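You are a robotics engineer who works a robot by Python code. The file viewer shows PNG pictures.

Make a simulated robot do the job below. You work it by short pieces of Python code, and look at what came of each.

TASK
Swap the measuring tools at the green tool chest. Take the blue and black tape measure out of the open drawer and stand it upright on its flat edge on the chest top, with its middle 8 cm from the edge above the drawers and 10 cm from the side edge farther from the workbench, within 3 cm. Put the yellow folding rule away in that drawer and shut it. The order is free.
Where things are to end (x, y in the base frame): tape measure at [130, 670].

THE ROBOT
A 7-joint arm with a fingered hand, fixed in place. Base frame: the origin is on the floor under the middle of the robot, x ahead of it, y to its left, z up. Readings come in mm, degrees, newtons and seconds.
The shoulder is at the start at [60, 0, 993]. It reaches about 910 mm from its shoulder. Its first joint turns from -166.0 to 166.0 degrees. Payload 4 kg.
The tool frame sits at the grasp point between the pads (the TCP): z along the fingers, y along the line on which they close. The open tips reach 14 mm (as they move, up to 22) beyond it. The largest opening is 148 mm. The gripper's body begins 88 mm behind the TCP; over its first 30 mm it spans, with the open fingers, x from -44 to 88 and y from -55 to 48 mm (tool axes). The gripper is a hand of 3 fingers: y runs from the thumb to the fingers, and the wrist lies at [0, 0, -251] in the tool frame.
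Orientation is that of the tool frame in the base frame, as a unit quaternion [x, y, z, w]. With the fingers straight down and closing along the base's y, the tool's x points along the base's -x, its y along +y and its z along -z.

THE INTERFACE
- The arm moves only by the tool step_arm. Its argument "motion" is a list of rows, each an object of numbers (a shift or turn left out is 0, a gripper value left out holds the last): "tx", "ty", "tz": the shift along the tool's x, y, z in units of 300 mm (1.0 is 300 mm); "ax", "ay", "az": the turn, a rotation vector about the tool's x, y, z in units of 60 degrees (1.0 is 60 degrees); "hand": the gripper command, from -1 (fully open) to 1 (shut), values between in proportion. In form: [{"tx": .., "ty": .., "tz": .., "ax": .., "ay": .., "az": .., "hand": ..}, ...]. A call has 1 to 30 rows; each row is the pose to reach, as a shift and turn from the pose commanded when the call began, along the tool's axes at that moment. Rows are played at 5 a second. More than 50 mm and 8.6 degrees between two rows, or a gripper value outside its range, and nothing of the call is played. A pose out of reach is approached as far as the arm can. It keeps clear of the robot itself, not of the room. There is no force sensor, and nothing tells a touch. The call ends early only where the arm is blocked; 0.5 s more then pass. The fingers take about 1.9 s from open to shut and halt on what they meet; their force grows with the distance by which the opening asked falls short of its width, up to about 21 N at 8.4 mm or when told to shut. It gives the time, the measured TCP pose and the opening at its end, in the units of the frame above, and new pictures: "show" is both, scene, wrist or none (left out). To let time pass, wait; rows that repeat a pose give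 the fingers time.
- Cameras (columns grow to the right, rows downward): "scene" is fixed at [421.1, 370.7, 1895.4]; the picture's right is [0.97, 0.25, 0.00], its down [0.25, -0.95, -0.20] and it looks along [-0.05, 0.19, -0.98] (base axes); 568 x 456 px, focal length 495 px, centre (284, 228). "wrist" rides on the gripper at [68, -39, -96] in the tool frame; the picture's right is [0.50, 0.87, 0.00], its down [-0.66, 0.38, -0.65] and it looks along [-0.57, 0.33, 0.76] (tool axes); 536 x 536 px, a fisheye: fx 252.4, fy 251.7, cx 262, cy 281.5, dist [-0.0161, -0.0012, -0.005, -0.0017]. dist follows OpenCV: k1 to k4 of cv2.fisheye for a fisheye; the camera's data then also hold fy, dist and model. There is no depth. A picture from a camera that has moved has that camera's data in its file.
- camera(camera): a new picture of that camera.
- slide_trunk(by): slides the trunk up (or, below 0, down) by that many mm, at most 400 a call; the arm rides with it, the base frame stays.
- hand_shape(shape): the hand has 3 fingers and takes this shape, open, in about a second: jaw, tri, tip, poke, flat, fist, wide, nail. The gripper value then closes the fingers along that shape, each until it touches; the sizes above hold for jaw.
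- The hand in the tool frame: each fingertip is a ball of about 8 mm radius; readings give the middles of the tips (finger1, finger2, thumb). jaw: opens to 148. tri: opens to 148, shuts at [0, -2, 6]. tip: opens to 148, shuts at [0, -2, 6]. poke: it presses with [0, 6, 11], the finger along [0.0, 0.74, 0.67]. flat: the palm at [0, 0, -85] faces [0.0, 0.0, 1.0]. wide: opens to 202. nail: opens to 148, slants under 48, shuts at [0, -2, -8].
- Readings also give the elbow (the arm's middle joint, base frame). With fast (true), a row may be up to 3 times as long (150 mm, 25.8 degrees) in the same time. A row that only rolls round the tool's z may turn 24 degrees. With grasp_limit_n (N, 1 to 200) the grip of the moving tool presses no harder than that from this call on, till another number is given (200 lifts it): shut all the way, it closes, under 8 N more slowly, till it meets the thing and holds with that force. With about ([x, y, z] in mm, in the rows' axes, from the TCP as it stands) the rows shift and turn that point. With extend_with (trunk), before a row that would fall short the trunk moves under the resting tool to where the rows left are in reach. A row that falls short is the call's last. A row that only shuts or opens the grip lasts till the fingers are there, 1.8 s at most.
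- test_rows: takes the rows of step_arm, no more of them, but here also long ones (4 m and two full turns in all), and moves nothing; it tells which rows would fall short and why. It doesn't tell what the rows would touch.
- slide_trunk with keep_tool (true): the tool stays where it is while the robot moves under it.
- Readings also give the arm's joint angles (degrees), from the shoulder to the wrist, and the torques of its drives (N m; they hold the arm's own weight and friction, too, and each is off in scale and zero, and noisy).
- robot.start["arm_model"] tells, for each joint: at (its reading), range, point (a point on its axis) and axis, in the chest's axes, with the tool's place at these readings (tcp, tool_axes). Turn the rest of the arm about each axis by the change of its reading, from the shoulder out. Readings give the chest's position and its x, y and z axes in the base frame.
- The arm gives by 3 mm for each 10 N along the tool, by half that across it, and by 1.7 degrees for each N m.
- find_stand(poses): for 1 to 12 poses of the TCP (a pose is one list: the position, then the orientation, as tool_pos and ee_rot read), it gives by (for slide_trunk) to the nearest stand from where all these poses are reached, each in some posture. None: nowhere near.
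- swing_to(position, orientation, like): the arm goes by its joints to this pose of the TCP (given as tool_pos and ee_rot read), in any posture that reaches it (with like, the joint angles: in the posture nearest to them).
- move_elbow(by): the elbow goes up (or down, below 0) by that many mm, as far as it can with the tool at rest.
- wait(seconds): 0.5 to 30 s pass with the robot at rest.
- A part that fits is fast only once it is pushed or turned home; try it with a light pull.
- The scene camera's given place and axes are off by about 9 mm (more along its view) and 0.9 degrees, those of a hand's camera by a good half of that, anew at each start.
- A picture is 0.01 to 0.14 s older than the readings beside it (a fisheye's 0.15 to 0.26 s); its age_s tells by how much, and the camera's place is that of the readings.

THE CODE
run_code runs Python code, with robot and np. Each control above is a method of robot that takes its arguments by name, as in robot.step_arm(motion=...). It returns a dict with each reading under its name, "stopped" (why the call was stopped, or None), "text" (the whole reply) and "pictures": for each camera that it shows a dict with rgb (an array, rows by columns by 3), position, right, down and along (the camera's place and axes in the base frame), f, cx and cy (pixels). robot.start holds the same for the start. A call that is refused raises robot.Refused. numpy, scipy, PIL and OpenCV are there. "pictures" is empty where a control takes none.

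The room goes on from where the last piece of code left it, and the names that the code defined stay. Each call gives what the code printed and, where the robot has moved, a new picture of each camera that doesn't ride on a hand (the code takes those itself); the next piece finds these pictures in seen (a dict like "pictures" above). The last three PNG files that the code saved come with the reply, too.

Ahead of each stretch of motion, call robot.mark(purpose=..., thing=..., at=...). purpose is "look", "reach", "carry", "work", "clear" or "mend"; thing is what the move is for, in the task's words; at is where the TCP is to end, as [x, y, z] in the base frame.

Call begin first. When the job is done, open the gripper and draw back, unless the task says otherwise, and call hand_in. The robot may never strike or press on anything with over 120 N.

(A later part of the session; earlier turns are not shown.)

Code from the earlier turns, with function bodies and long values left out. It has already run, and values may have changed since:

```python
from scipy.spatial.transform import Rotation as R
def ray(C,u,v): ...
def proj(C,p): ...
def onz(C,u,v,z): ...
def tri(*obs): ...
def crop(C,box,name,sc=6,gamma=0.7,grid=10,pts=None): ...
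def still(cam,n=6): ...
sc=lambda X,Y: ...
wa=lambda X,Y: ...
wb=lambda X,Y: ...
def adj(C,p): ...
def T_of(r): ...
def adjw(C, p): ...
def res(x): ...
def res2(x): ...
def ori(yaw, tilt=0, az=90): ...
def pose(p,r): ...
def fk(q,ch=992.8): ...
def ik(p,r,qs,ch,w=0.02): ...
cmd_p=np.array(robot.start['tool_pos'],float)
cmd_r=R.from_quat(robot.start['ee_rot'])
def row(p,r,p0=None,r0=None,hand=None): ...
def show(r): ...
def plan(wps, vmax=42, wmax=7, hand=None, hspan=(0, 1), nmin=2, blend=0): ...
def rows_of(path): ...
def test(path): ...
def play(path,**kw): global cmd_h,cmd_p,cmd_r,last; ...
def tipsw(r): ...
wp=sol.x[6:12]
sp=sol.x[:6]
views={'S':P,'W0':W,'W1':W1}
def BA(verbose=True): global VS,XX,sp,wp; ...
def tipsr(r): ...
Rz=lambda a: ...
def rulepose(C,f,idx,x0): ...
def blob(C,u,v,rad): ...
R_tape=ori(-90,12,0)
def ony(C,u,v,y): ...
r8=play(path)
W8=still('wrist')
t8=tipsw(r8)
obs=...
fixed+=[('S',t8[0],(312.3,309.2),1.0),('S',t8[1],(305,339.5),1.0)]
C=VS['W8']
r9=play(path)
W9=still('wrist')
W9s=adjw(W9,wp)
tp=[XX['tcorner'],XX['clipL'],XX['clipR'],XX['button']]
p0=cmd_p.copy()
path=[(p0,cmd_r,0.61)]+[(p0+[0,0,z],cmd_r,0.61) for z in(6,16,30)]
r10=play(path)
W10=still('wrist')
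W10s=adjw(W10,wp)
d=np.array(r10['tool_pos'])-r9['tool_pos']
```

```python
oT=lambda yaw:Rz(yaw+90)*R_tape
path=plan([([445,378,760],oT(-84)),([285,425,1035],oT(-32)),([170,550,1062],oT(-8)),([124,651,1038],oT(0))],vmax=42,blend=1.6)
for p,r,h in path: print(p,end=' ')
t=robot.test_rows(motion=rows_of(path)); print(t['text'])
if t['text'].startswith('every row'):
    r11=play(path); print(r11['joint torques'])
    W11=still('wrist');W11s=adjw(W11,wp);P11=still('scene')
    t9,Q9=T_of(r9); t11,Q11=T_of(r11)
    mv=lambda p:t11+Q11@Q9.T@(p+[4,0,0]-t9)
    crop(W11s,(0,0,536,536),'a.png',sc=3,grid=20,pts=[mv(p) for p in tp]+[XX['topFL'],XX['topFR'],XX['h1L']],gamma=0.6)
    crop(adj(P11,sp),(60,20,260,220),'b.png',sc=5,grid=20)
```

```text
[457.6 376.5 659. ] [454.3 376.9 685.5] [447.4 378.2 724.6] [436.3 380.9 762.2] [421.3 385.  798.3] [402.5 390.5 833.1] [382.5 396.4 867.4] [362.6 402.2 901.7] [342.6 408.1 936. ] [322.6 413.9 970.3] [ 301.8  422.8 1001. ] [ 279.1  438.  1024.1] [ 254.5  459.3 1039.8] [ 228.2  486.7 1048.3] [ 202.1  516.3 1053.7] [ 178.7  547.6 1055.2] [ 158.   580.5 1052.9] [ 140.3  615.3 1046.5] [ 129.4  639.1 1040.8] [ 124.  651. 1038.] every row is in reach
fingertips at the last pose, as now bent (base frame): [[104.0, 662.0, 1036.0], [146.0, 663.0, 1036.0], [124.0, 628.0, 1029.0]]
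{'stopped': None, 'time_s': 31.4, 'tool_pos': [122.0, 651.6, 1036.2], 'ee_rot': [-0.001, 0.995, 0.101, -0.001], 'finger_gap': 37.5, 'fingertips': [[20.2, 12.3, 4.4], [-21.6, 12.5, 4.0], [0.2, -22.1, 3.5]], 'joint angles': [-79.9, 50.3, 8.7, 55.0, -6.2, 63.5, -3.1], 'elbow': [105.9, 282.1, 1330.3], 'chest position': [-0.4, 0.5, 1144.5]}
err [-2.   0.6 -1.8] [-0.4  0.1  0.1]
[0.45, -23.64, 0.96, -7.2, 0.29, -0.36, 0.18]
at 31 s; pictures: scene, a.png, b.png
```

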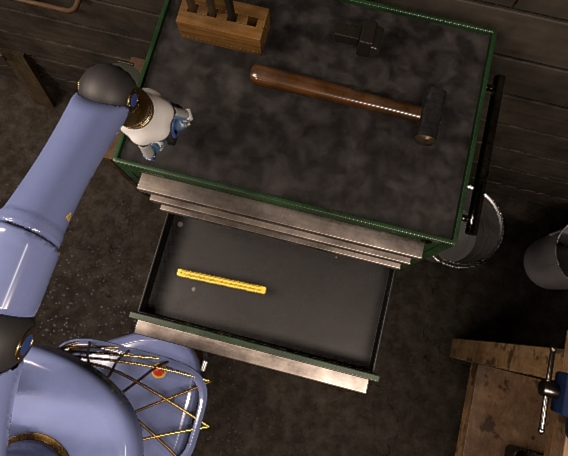

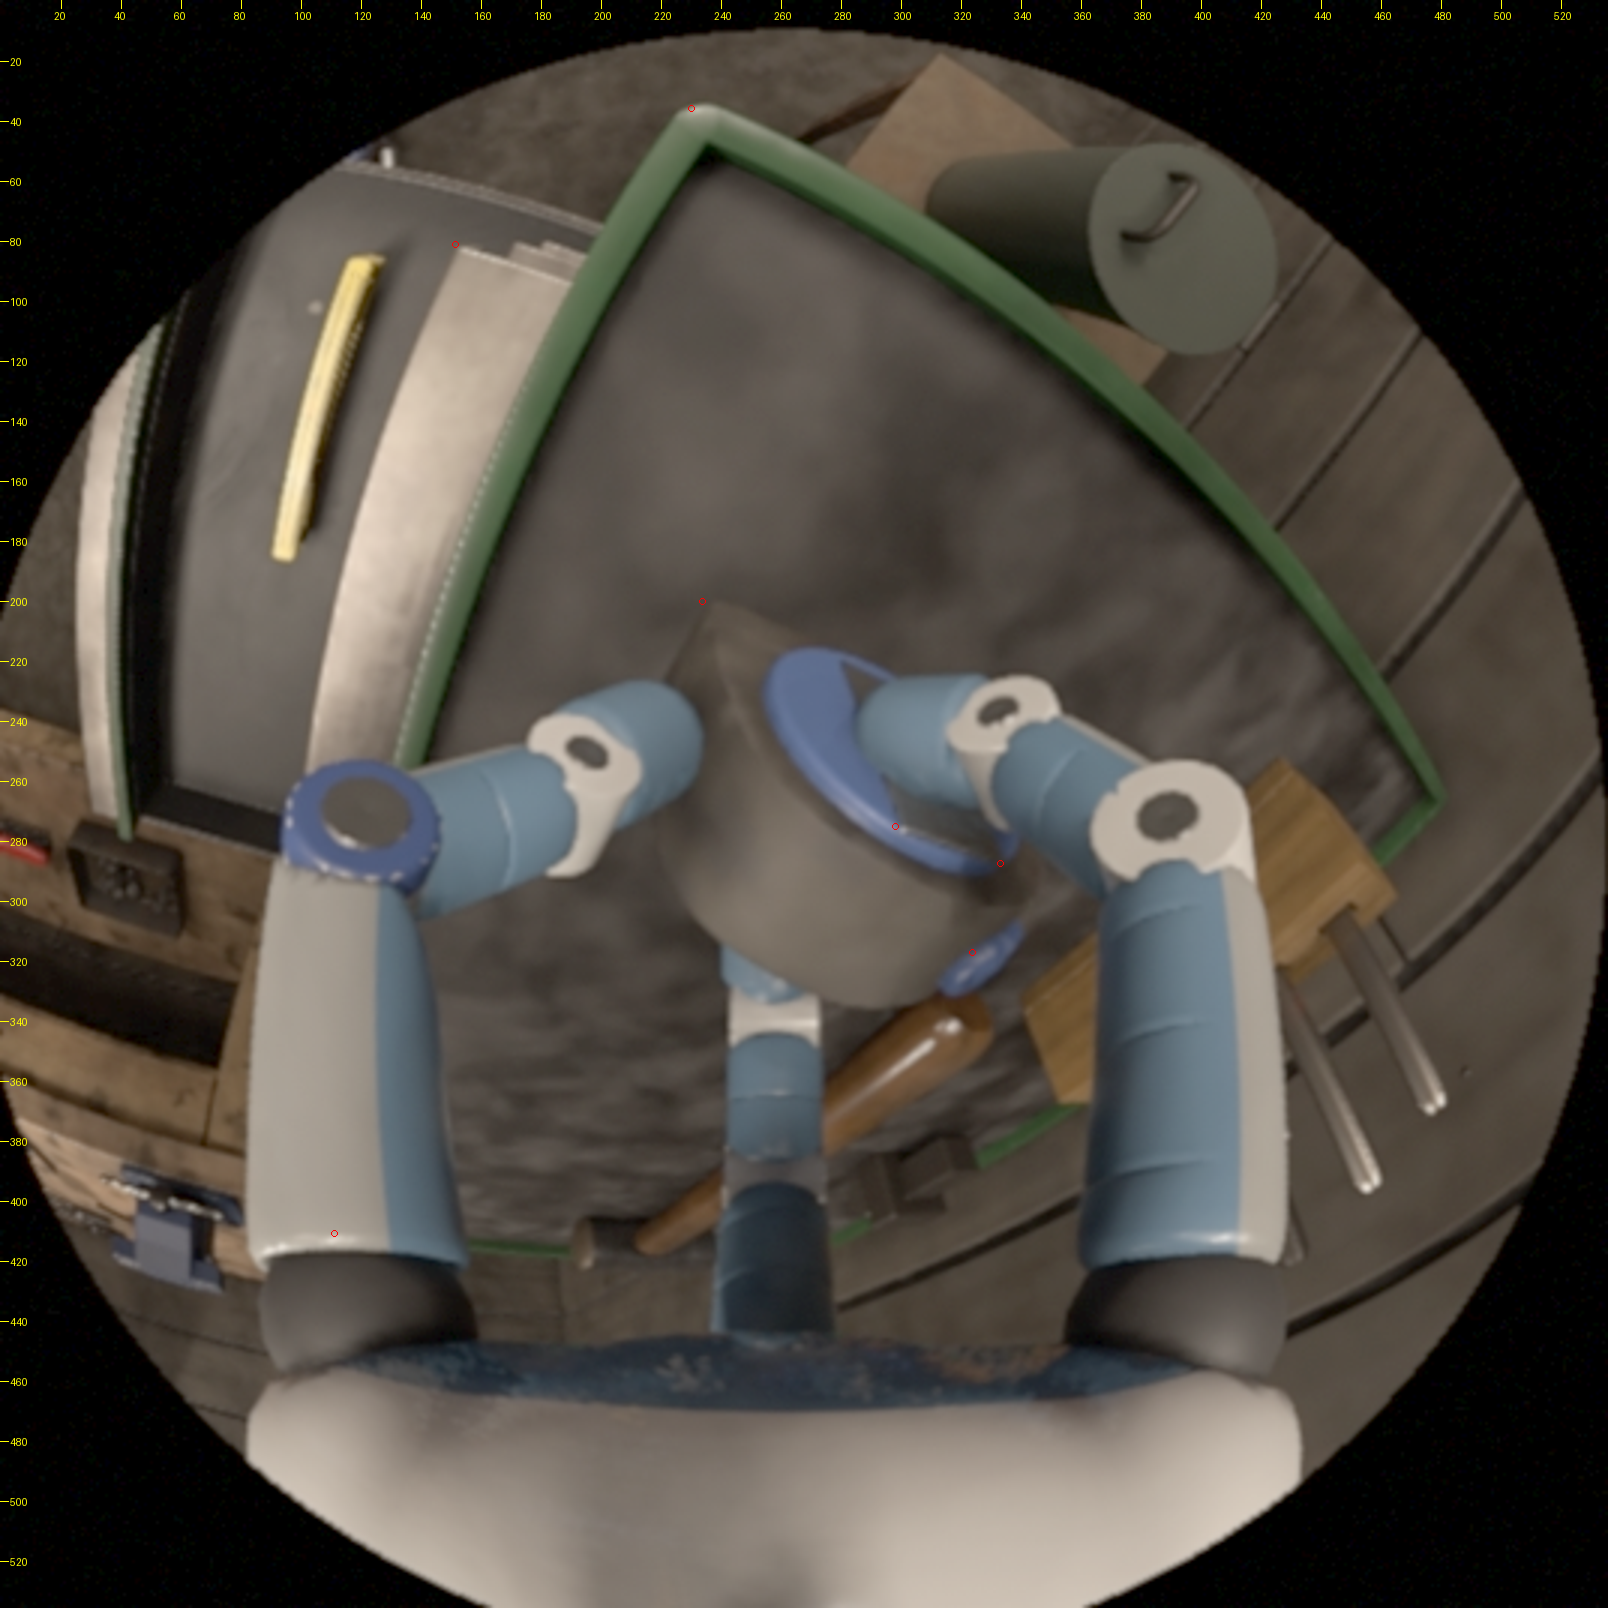

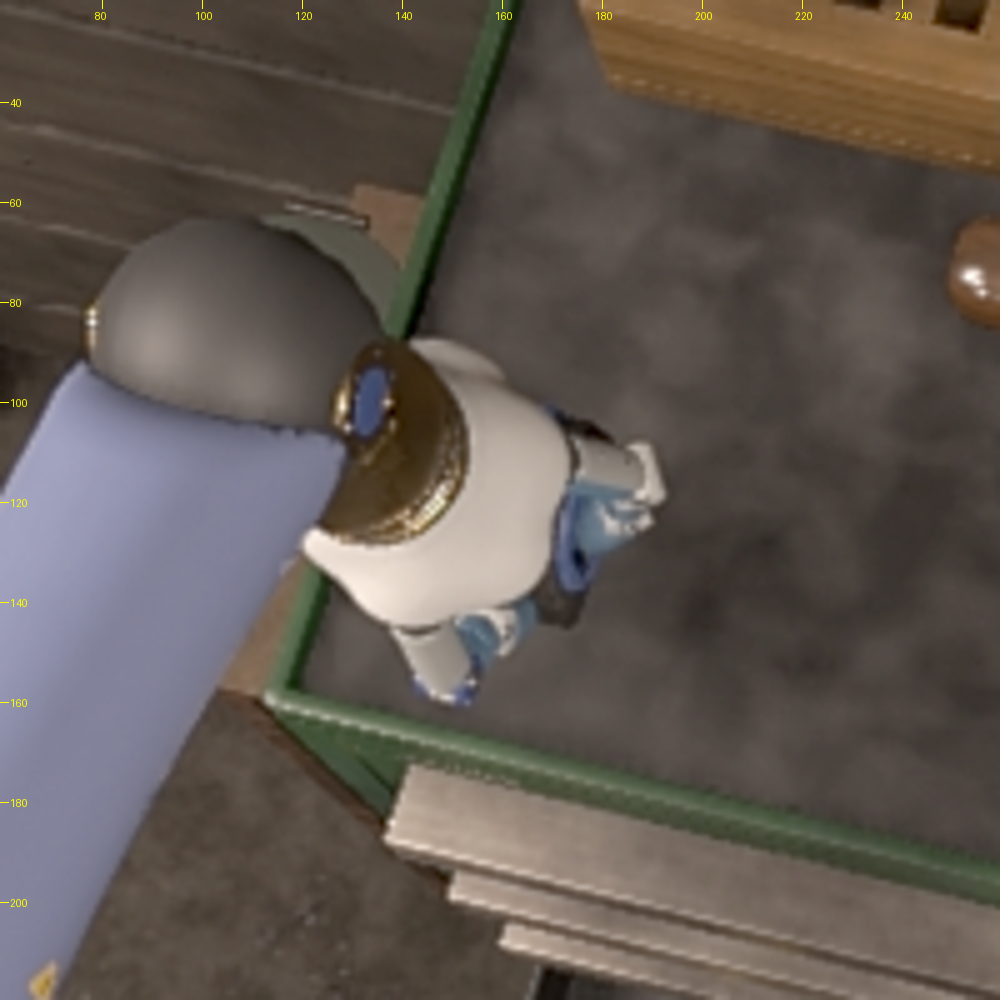

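```python
Rp=R.from_rotvec(np.radians([0.3,0,0]))*oT(0)
path=plan([([127,649,1005.0],Rp)],vmax=11)
r12=play(path); print(r12['joint torques'])
W12=still('wrist');W12s=adjw(W12,wp)
t12,Q12=T_of(r12)
crop(W11,(180,170,380,350),'a.png',sc=6,grid=10,gamma=0.7)
crop(W12,(180,170,380,350),'b.png',sc=6,grid=10,gamma=0.7)
```

```text
{'stopped': None, 'time_s': 33.1, 'tool_pos': [126.3, 649.5, 1004.8], 'ee_rot': [0.0, 0.994, 0.106, -0.003], 'finger_gap': 37.8, 'fingertips': [[20.2, 12.3, 4.4], [-21.6, 12.5, 4.0], [0.2, -22.1, 3.5]], 'joint angles': [-79.2, 51.0, 8.8, 59.7, -6.3, 57.6, -3.3], 'elbow': [106.5, 279.2, 1325.0], 'chest position': [-0.5, 0.5, 1144.5]}
err [-0.7  0.5 -0.2] [-0.1  0.3  0. ]
[1.11, -23.68, 0.73, -7.01, 0.21, -0.42, 0.18]
at 33 s; pictures: scene, a.png, b.png
```

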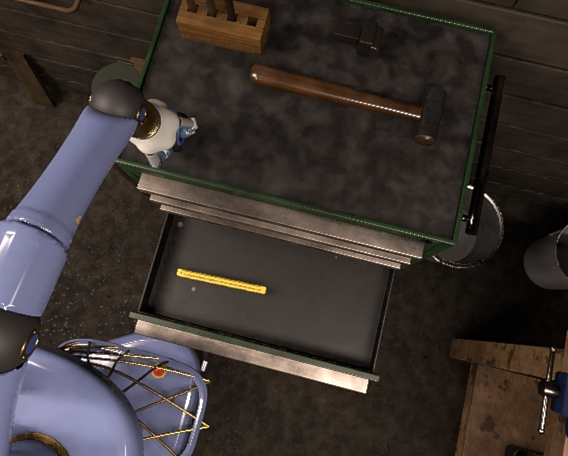

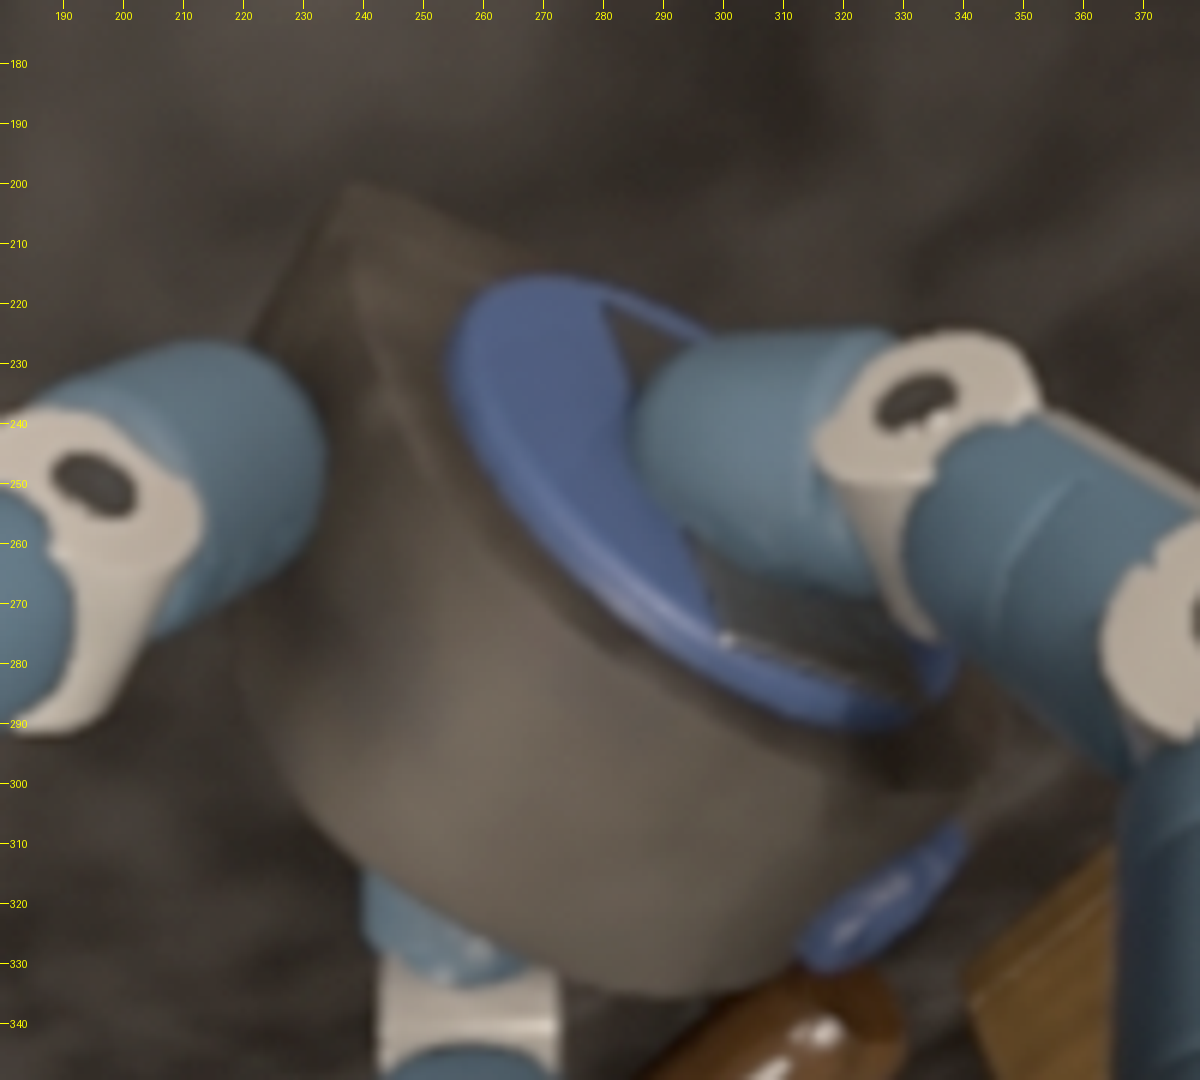

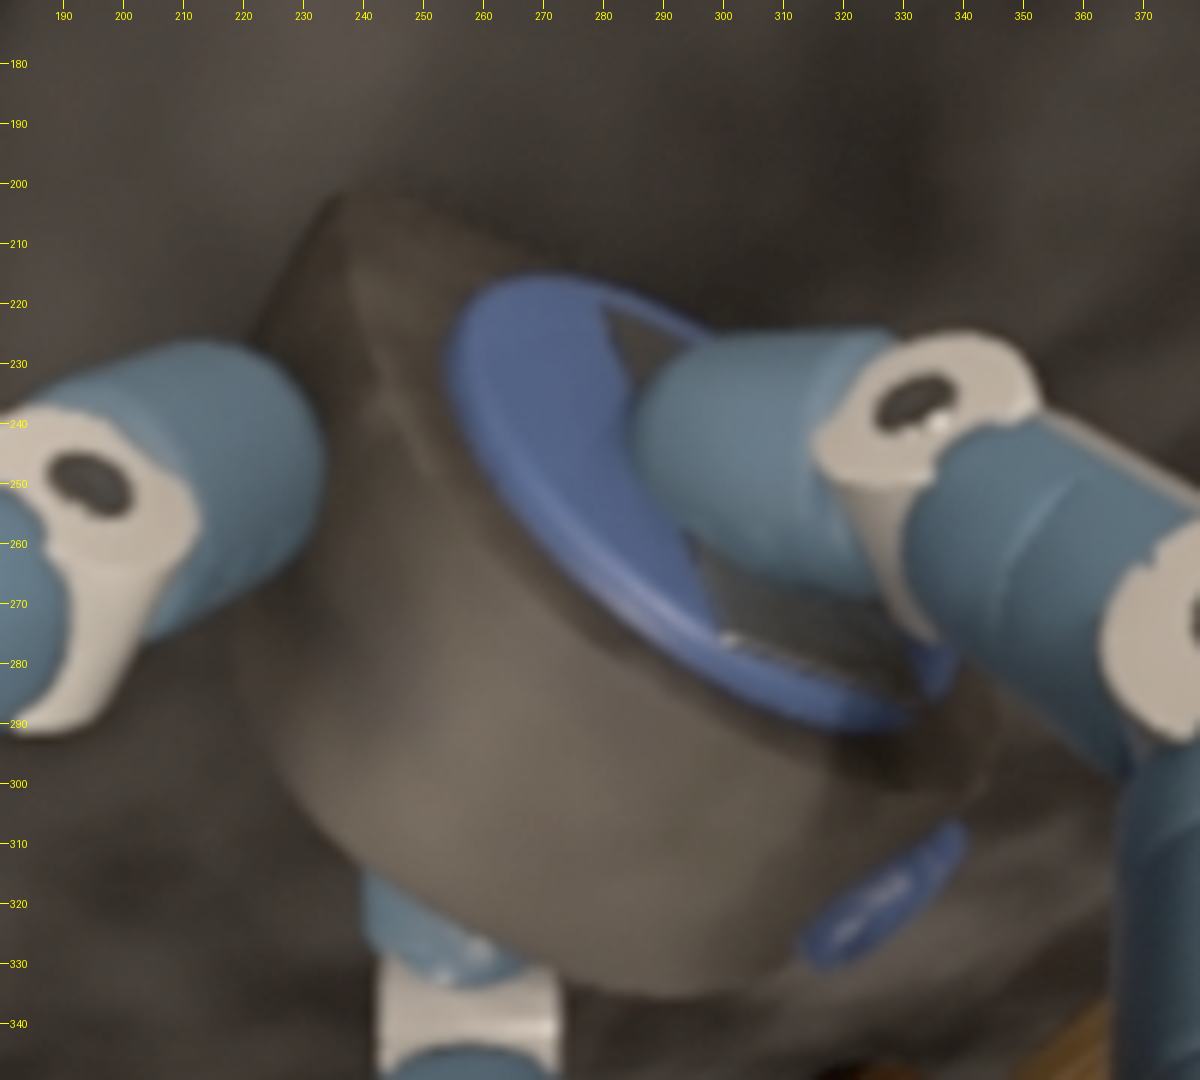

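```python
crop(VS['W4'],(190,330,536,470),'a.png',sc=4,grid=20,gamma=0.55,pts=[[x,553.5,739.5] for x in(200,250,300,400,652)]+[[x,553.5,719.5] for x in(200,250,300,400,652)])
crop(VS['W6'],(170,330,500,480),'b.png',sc=4,grid=20,gamma=0.55,pts=[[x,553.5,739.5] for x in(200,250,300,400,652)]+[[x,553.5,719.5] for x in(200,250,300,400,652)])
crop(VS['W0'],(280,120,380,220),'c.png',sc=10,grid=10,gamma=0.55)
```

```text
at 33 s; pictures: a.png, b.png, c.png
```

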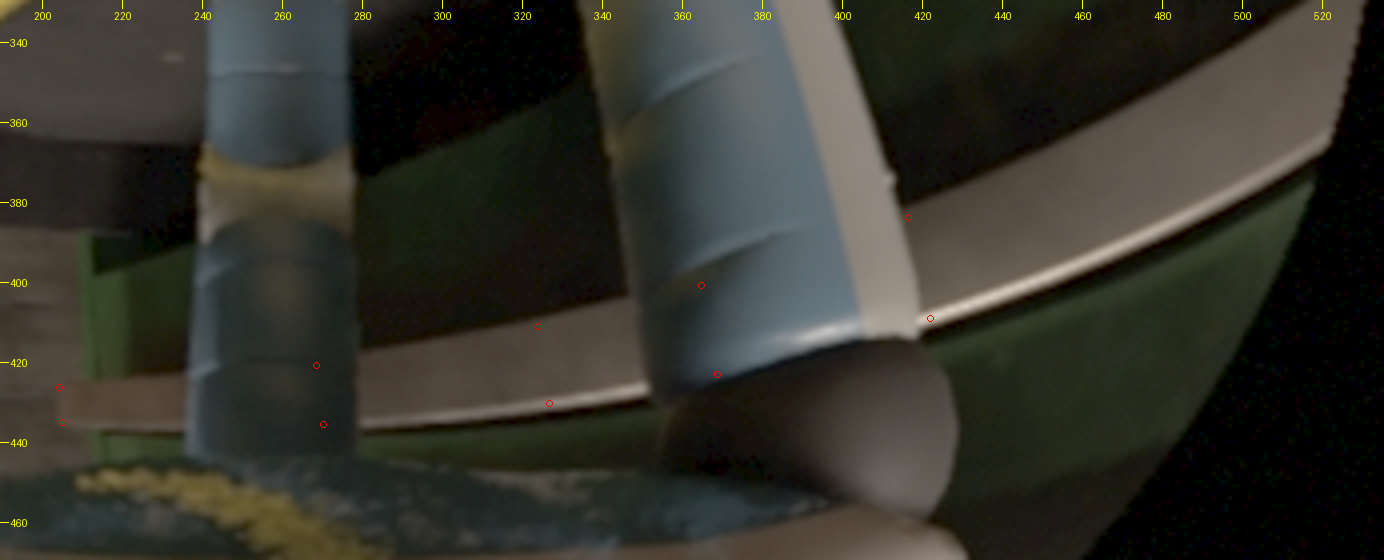

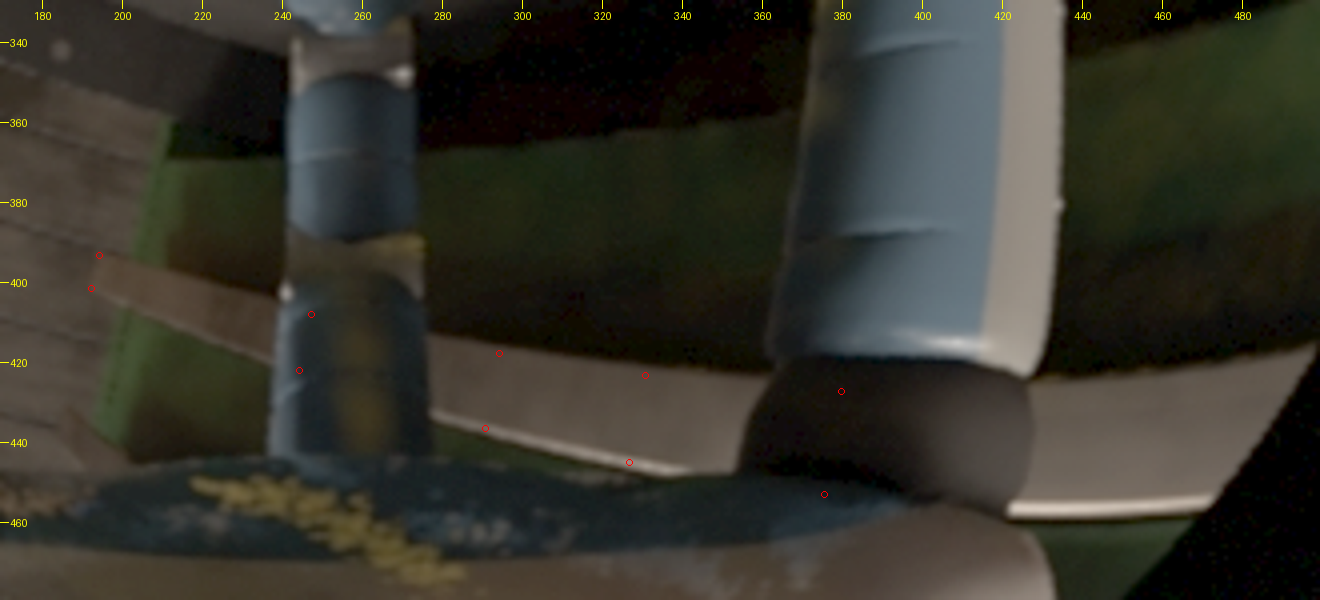

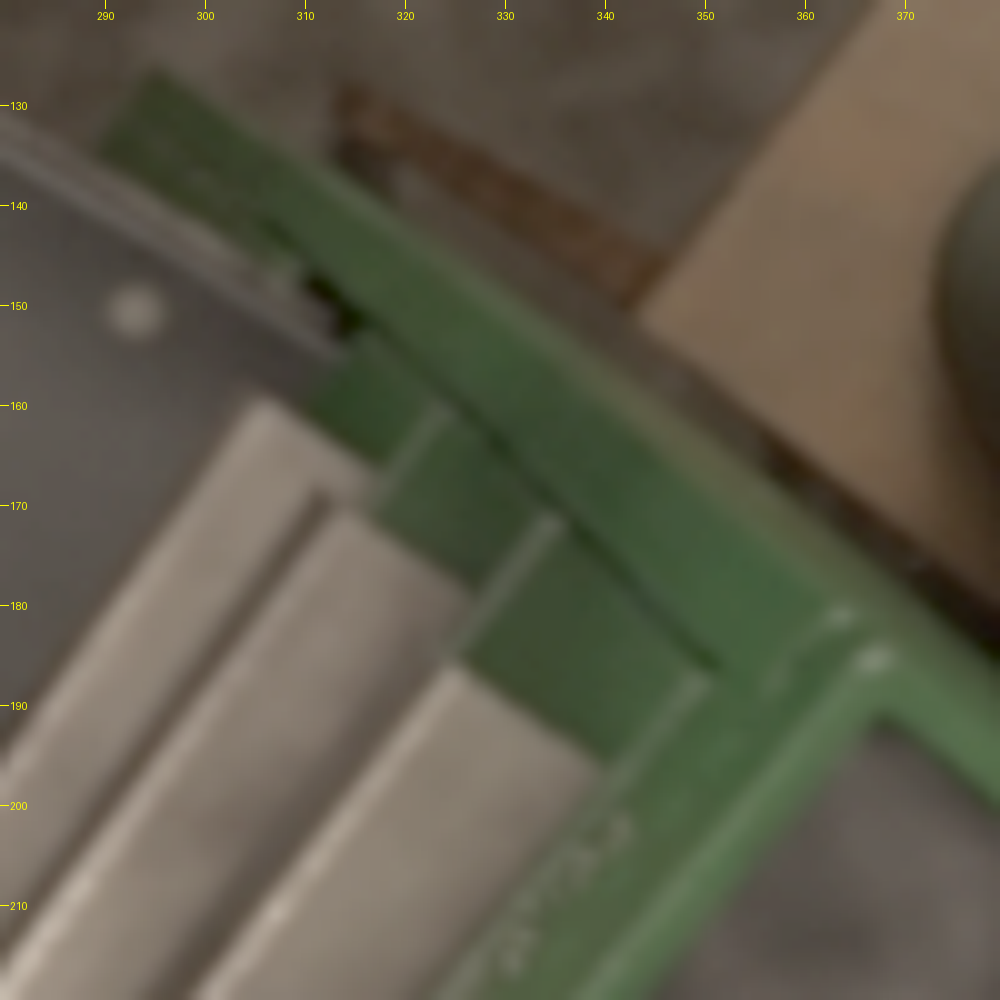

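```python
p0=cmd_p+[0,0,-1.3]; zb_=-cmd_r.apply([0,0,1])
robot.mark(purpose='clear',thing='blue and black tape measure',at=[127,630,1072])
path=[(p0,cmd_r,0.61),(p0,cmd_r,0.45),(p0,cmd_r,0.28),(p0,cmd_r,0.12),(p0+zb_*5,cmd_r,0.05),(p0+zb_*20,cmd_r,0.05),(p0+zb_*45+[0,-1,0],cmd_r,0.05),(p0+zb_*68+[0,-6,0],cmd_r,0.05)]
r13=play(path); print(r13['joint torques'])
W13=still('wrist');W13s=adjw(W13,wp);P13=still('scene')
crop(W13s,(120,80,400,340),'a.png',sc=5,grid=20,gamma=0.6)
R_push=ori(0,50,90)
path=plan([([175,480,1065],ori(0,18,90)),([320,255,830],ori(0,40,90)),([361,212,668],R_push),([361,226,642],R_push)],vmax=43,blend=1.3,hand=1.0,hspan=(0.25,0.85))
test(path)
q=np.array(r13['joint angles'])
for p,r,h in path[::2]+path[-1:]:
    q,e=ik(p,r,q,1144.3); print(p,round(h,2),q,round(e,2),fk(q,1144.3)[2][3])
```

```text
{'stopped': None, 'time_s': 36.2, 'tool_pos': [126.9, 628.6, 1069.1], 'ee_rot': [-0.001, 0.994, 0.107, -0.001], 'finger_gap': 69.9, 'fingertips': [[36.9, 22.2, 5.4], [-36.3, 21.7, 5.9], [0.6, -43.4, 6.4]], 'joint angles': [-78.2, 43.4, 9.6, 62.1, -5.8, 62.7, -3.6], 'elbow': [107.7, 253.3, 1362.5], 'chest position': [-0.6, 0.4, 1144.5]}
err [-0.1  0.1 -1. ] [-0.   0.1  0.1]
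[0.51, -20.31, 0.61, -6.14, 0.13, -0.09, 0.11]
19 every row is in reach
fingertips at the last pose, as now bent (base frame): [[323.0, 244.0, 653.0], [397.0, 244.0, 653.0], [360.0, 203.0, 604.0]]
[ 131.3  615.2 1069.7] 0.05 [-77.3  40.5   9.6  67.6  -5.6  59.7  -3.8] 0.0 [ 108.2  241.1 1377. ]
[ 152.8  548.6 1067.4] 0.05 [-71.5  27.8  10.4  90.1  -3.   47.4  -8.2] 0.01 [ 113.6  180.8 1425.6]
[ 180.9  475.7 1050.7] 0.07 [-62.9  17.4  11.8 110.5   3.1  34.3 -18.7] 0.01 [ 114.7  122.9 1455.1]
[ 214.1  419.4 1001.7] 0.24 [-44.5  16.   21.9 126.3  13.9  17.6 -38. ] 0.02 [ 140.1   97.4 1458.7]
[248.3 366.3 946.2] 0.4 [-12.4  26.6  44.4 137.2   6.    0.1 -46.1] 0.02 [ 224.3   62.1 1433.9]
[282.5 313.2 890.8] 0.57 [  4.1  41.8  45.  141.8  -8.2 -11.9 -53.6] 0.01 [ 304.8    8.2 1378.3]
[314.7 264.7 832. ] 0.74 [ 17.7  58.4  40.1 138.9 -23.5 -15.2 -62.1] 0.01 [ 354.2  -69.7 1297. ]
[338.1 236.1 758.6] 0.9 [ 28.6  77.   36.7 128.7 -37.  -11.6 -69. ] 0.01 [ 364.3 -141.1 1191.8]
[356.5 219.7 680.1] 1.0 [ 27.2  88.3  28.  113.6 -85.7 -16.9 -28.6] 0.06 [ 368.1 -139.  1122.3]
[361. 226. 642.] 1.0 [ 24.   93.9  25.4 105.8 -92.  -20.3 -22.7] 0.01 [ 371.2 -121.5 1088.9]
[361. 226. 642.] 1.0 [ 24.   93.9  25.4 105.8 -92.  -20.4 -22.7] 0.0 [ 371.2 -121.5 1088.9]
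at 36 s; pictures: scene, a.png
```

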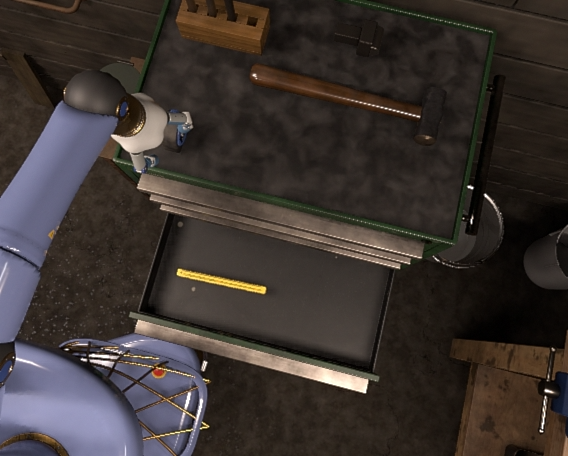

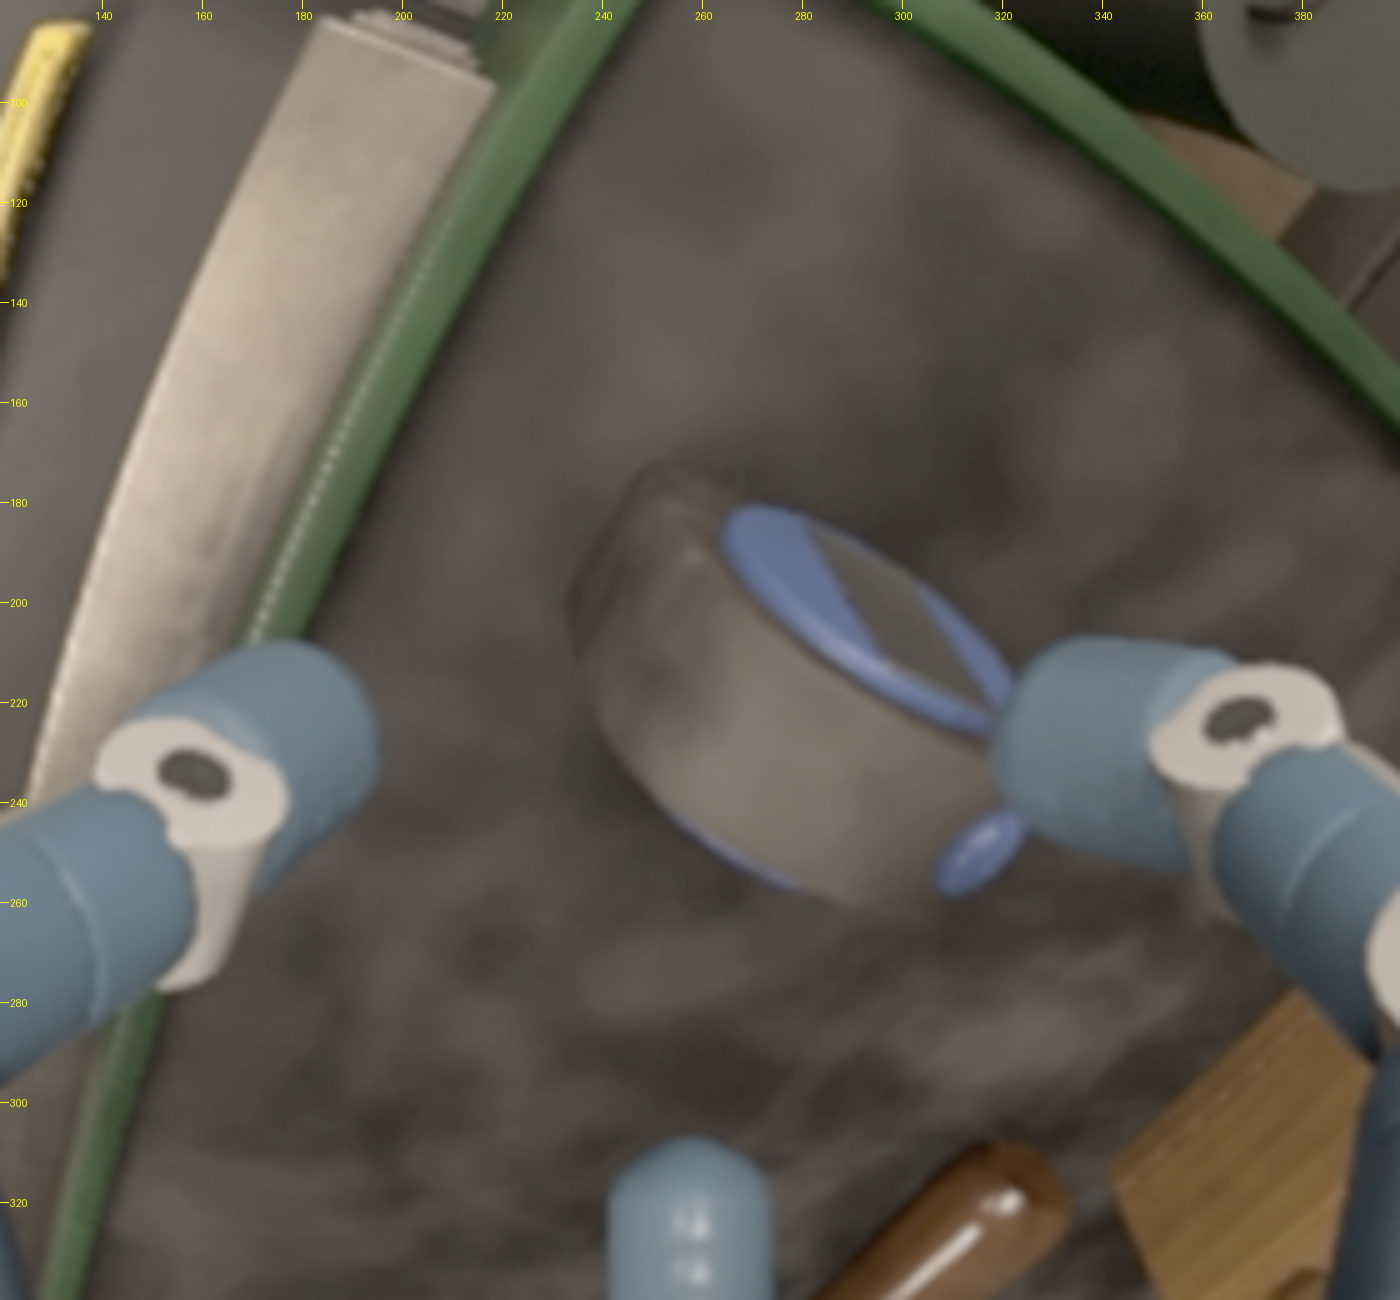

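```python
R_push=ori(0,45,90)
path=plan([([160,565,1066],ori(0,14,90)),([335,335,885],ori(0,28,90)),([365,210,690],R_push),([365,222,639],R_push)],vmax=43,blend=1.3,hand=1.0,hspan=(0.22,0.85))
t=robot.test_rows(motion=rows_of(path)); print(len(path),t['text'])
q=np.array(r13['joint angles'])
for p,r,h in path:
    q,e=ik(p,r,q,1144.3); print(p,round(h,2),q,round(e,2),fk(q,1144.3)[2][3])
print(robot.test_rows(motion=rows_of(path+[(np.array([365,y,639.]),R_push,1.0) for y in(270,320,370,420,470,510,545)]))['text'])
```

```text
19 every row is in reach
fingertips at the last pose, as now bent (base frame): [[327.0, 241.0, 648.0], [401.0, 241.0, 648.0], [364.0, 196.0, 603.0]]
[ 133.3  616.4 1069.3] 0.05 [-77.2  41.    9.6  66.8  -5.6  60.2  -4. ] 0.0 [ 109.1  242.8 1375.1]
[ 146.   592.4 1067.2] 0.05 [-74.7  36.3   9.9  75.4  -4.9  55.5  -5.7] 0.0 [ 114.3  221.7 1394.4]
[ 166.   560.2 1055.3] 0.05 [-70.7  31.3  10.4  86.5  -3.5  48.3  -9.1] 0.0 [ 121.8  195.9 1413.5]
[ 186.5  530.3 1038.4] 0.05 [-66.3  27.8  11.1  95.9  -1.7  41.1 -13.4] 0.0 [ 129.6  175.5 1425.4]
[ 207.6  502.5 1016.8] 0.12 [-61.1  26.   12.4 103.9   0.4  33.7 -18.8] 0.0 [ 140.   160.5 1431.5]
[228.7 474.8 995. ] 0.19 [-54.5  25.2  14.8 110.9   2.8  26.7 -25.3] 0.0 [ 154.1  147.7 1434.1]
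[249.8 447.  973.2] 0.27 [-46.2  25.6  18.8 116.7   5.2  20.2 -32.7] 0.0 [ 173.9  135.2 1433.2]
[270.8 419.3 951.4] 0.35 [-35.9  27.4  24.5 121.4   6.3  14.2 -39.8] 0.01 [ 200.7  120.2 1427.9]
[291.9 391.6 929.5] 0.43 [-25.   30.8  30.3 125.    5.1   8.8 -45.8] 0.01 [ 233.   100.6 1417.5]
[312.5 364.1 907.3] 0.51 [-14.9  35.4  34.7 127.5   2.1   4.2 -50.7] 0.0 [ 266.7   76.3 1401.5]
[328.4 338.2 881.4] 0.59 [ -6.5  41.3  37.2 129.2  -2.3  -0.5 -54.9] 0.0 [ 300.1   49.1 1378.1]
[339.2 314.2 851.5] 0.67 [  0.7  48.5  38.  130.2  -7.6  -5.3 -58.9] 0.0 [ 331.4   18.9 1346.1]
[345.3 291.9 817.8] 0.75 [  7.1  56.7  37.4 130.2 -13.8  -9.5 -63. ] 0.0 [ 357.9  -15.3 1304.7]
[350.6 269.9 783.5] 0.83 [ 13.8  65.5  36.5 128.5 -20.6 -11.6 -67. ] 0.0 [ 374.4  -55.3 1257.6]
[355.9 247.9 749.2] 0.91 [ 21.2  74.4  35.9 125.1 -27.8 -10.8 -71.1] 0.0 [ 377.4 -100.6 1206.5]
[360.6 229.2 714.3] 0.99 [ 28.5  83.4  35.9 120.2 -34.4  -7.5 -75. ] 0.0 [ 367.1 -142.6 1153.9]
[364.2 217.6 678.1] 1.0 [ 34.2  92.1  36.4 114.  -39.3  -3.1 -78.8] 0.0 [ 349.4 -171.  1102.7]
[365.  218.9 652.3] 1.0 [ 35.2  97.2  36.4 109.6 -41.2  -1.5 -80.5] 0.0 [ 342.4 -173.  1073.3]
[365. 222. 639.] 1.0 [ 34.9  99.5  36.4 107.3 -41.7  -1.2 -81. ] 0.0 [ 340.8 -169.6 1060. ]
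every row is in reach
fingertips at the last pose, as now bent (base frame): [[327.0, 564.0, 649.0], [401.0, 564.0, 648.0], [364.0, 519.0, 603.0]]
at 36 s; pictures: scene
```

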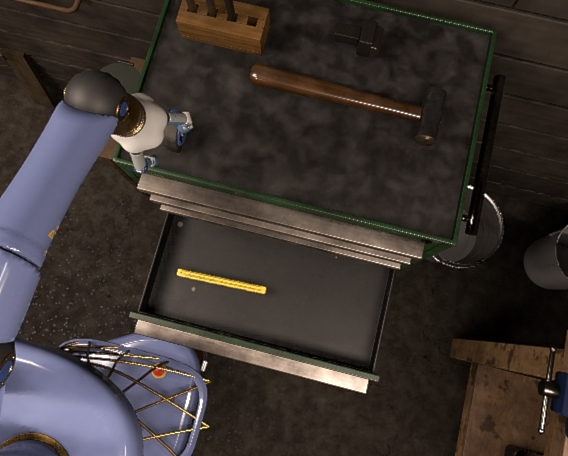

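```python
robot.mark(purpose='reach',thing='open drawer',at=[365,222,639])
r14=play(path); print(tipsw(r14)); print(r14['joint torques'])
W14=still('wrist');W14s=adjw(W14,wp);P14=still('scene')
hp=[[x,255,z] for x in(250,300,340,365,390,450,550,652) for z in(647,625)]
crop(W14s,(0,0,536,536),'a.png',sc=3,grid=20,gamma=0.6,pts=hp+list(tipsw(r14)))
crop(adj(P14,sp),(110,50,230,170),'b.png',sc=8,grid=10,pts=[[130,670,961],[130,670,995],[130,670,1029]])
```

```text
{'stopped': None, 'time_s': 40.5, 'tool_pos': [363.7, 220.7, 636.7], 'ee_rot': [-0.001, 0.924, 0.383, 0.0], 'finger_gap': 0.0, 'fingertips': [[4.8, 2.8, 6.2], [-4.5, 3.4, 6.1], [0.2, -5.6, 5.8]], 'joint angles': [35.3, 99.7, 36.3, 107.4, -36.4, -1.1, -86.9], 'elbow': [339.4, -169.3, 1059.2], 'chest position': [-0.5, 0.0, 1144.6]}
err [-1.3 -1.3 -2.3] [ 0.  -0.   0.1]
[[358.9 227.1 634.3]
 [368.2 227.4 634.8]
 [363.5 220.8 628.6]]
[0.33, -15.33, 4.6, 2.61, 0.22, 0.0, 0.17]
at 40 s; pictures: scene, a.png, b.png
```

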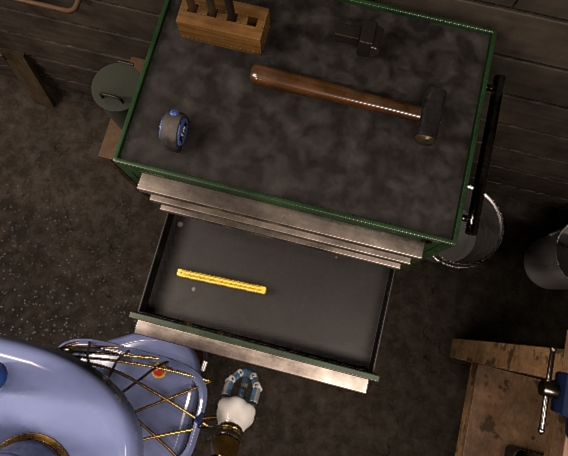

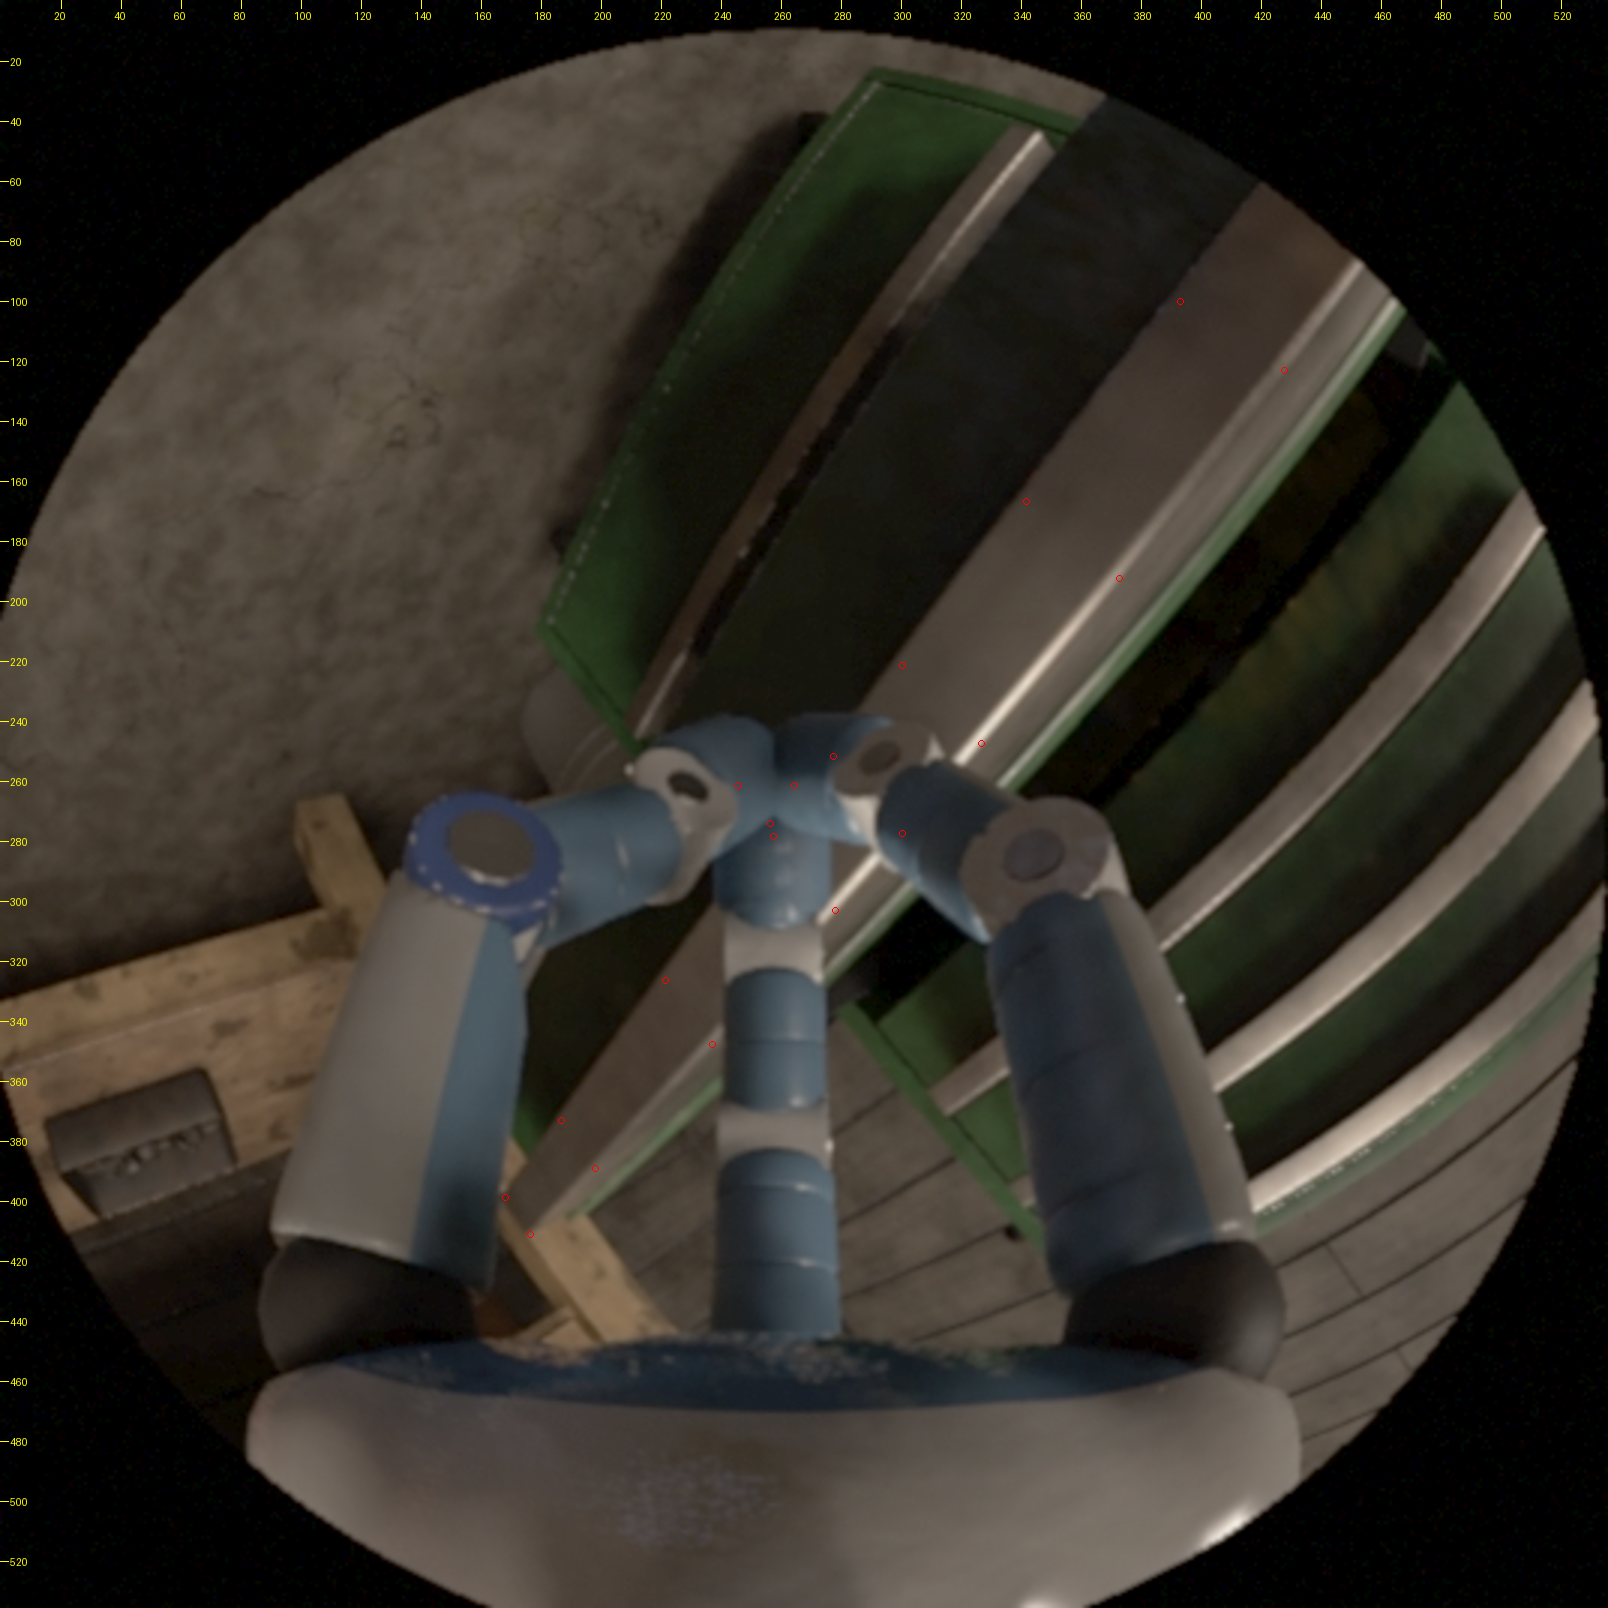

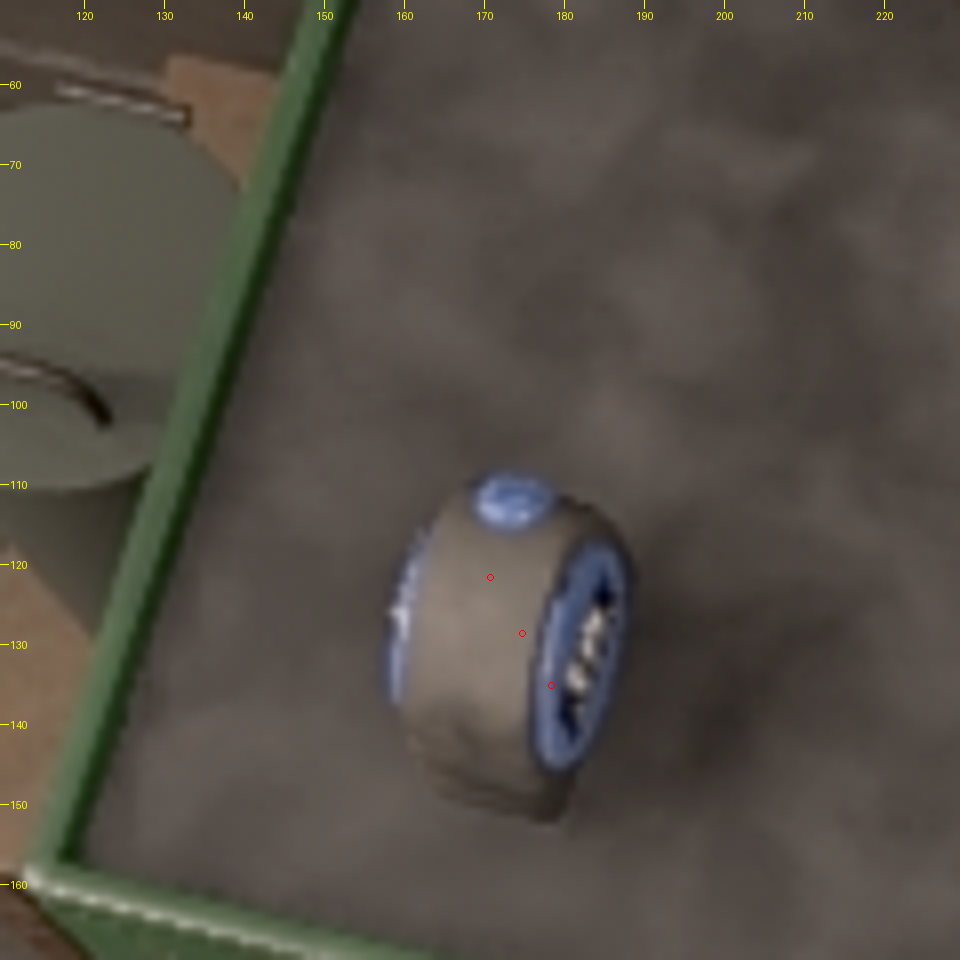

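```python
robot.mark(purpose='work',thing='drawer',at=[365,539,638])
st=[8,8,8,10,14,20,26,28,28,28,28,26,24,20,15,11,7,5,3]
ys=222+np.cumsum(st); print(ys)
path=[(np.array([365,y,639.]),R_push,1.0) for y in ys]
r15=play(path); print(tipsw(r15)); print(r15['joint torques'])
W15=still('wrist');W15s=adjw(W15,wp);P15=still('scene')
hp=[[x,553.5,z] for x in(250,300,340,365,390,450,550,652) for z in(646,623.5,739.5)]
crop(W15s,(0,0,536,536),'a.png',sc=3,grid=20,gamma=0.6,pts=hp+list(tipsw(r15)))
crop(adj(P15,sp),(370,230,450,300),'b.png',sc=12,grid=10,pts=[[652,553.5,z] for z in(646.5,739.5,832.5,926)])
crop(adj(P15,sp),(120,170,200,240),'c.png',sc=12,grid=10,pts=[[69.2,553.5,z] for z in(646.5,739.5,832.5,926)])
```

```text
[230 238 246 256 270 290 316 344 372 400 428 454 478 498 513 524 531 536
 539]
{'stopped': None, 'time_s': 44.6, 'tool_pos': [364.6, 536.9, 636.6], 'ee_rot': [0.0, 0.924, 0.382, -0.001], 'finger_gap': 0.0, 'fingertips': [[5.1, 1.9, 6.5], [-5.0, 2.4, 5.8], [0.2, -5.6, 5.8]], 'joint angles': [-19.9, 102.0, 44.9, 72.5, -10.1, -5.0, -74.0], 'elbow': [354.9, 136.7, 1049.6], 'chest position': [-0.5, -0.4, 1144.6]}
err [-0.4 -2.1 -2.4] [-0.1  0.1  0. ]
[[359.5 542.8 633.3]
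 [369.6 542.7 634.2]
 [364.4 537.  628.5]]
[-1.59, -20.12, 7.65, -0.76, 0.1, -0.55, 0.19]
at 45 s; pictures: scene, a.png, b.png, c.png
```

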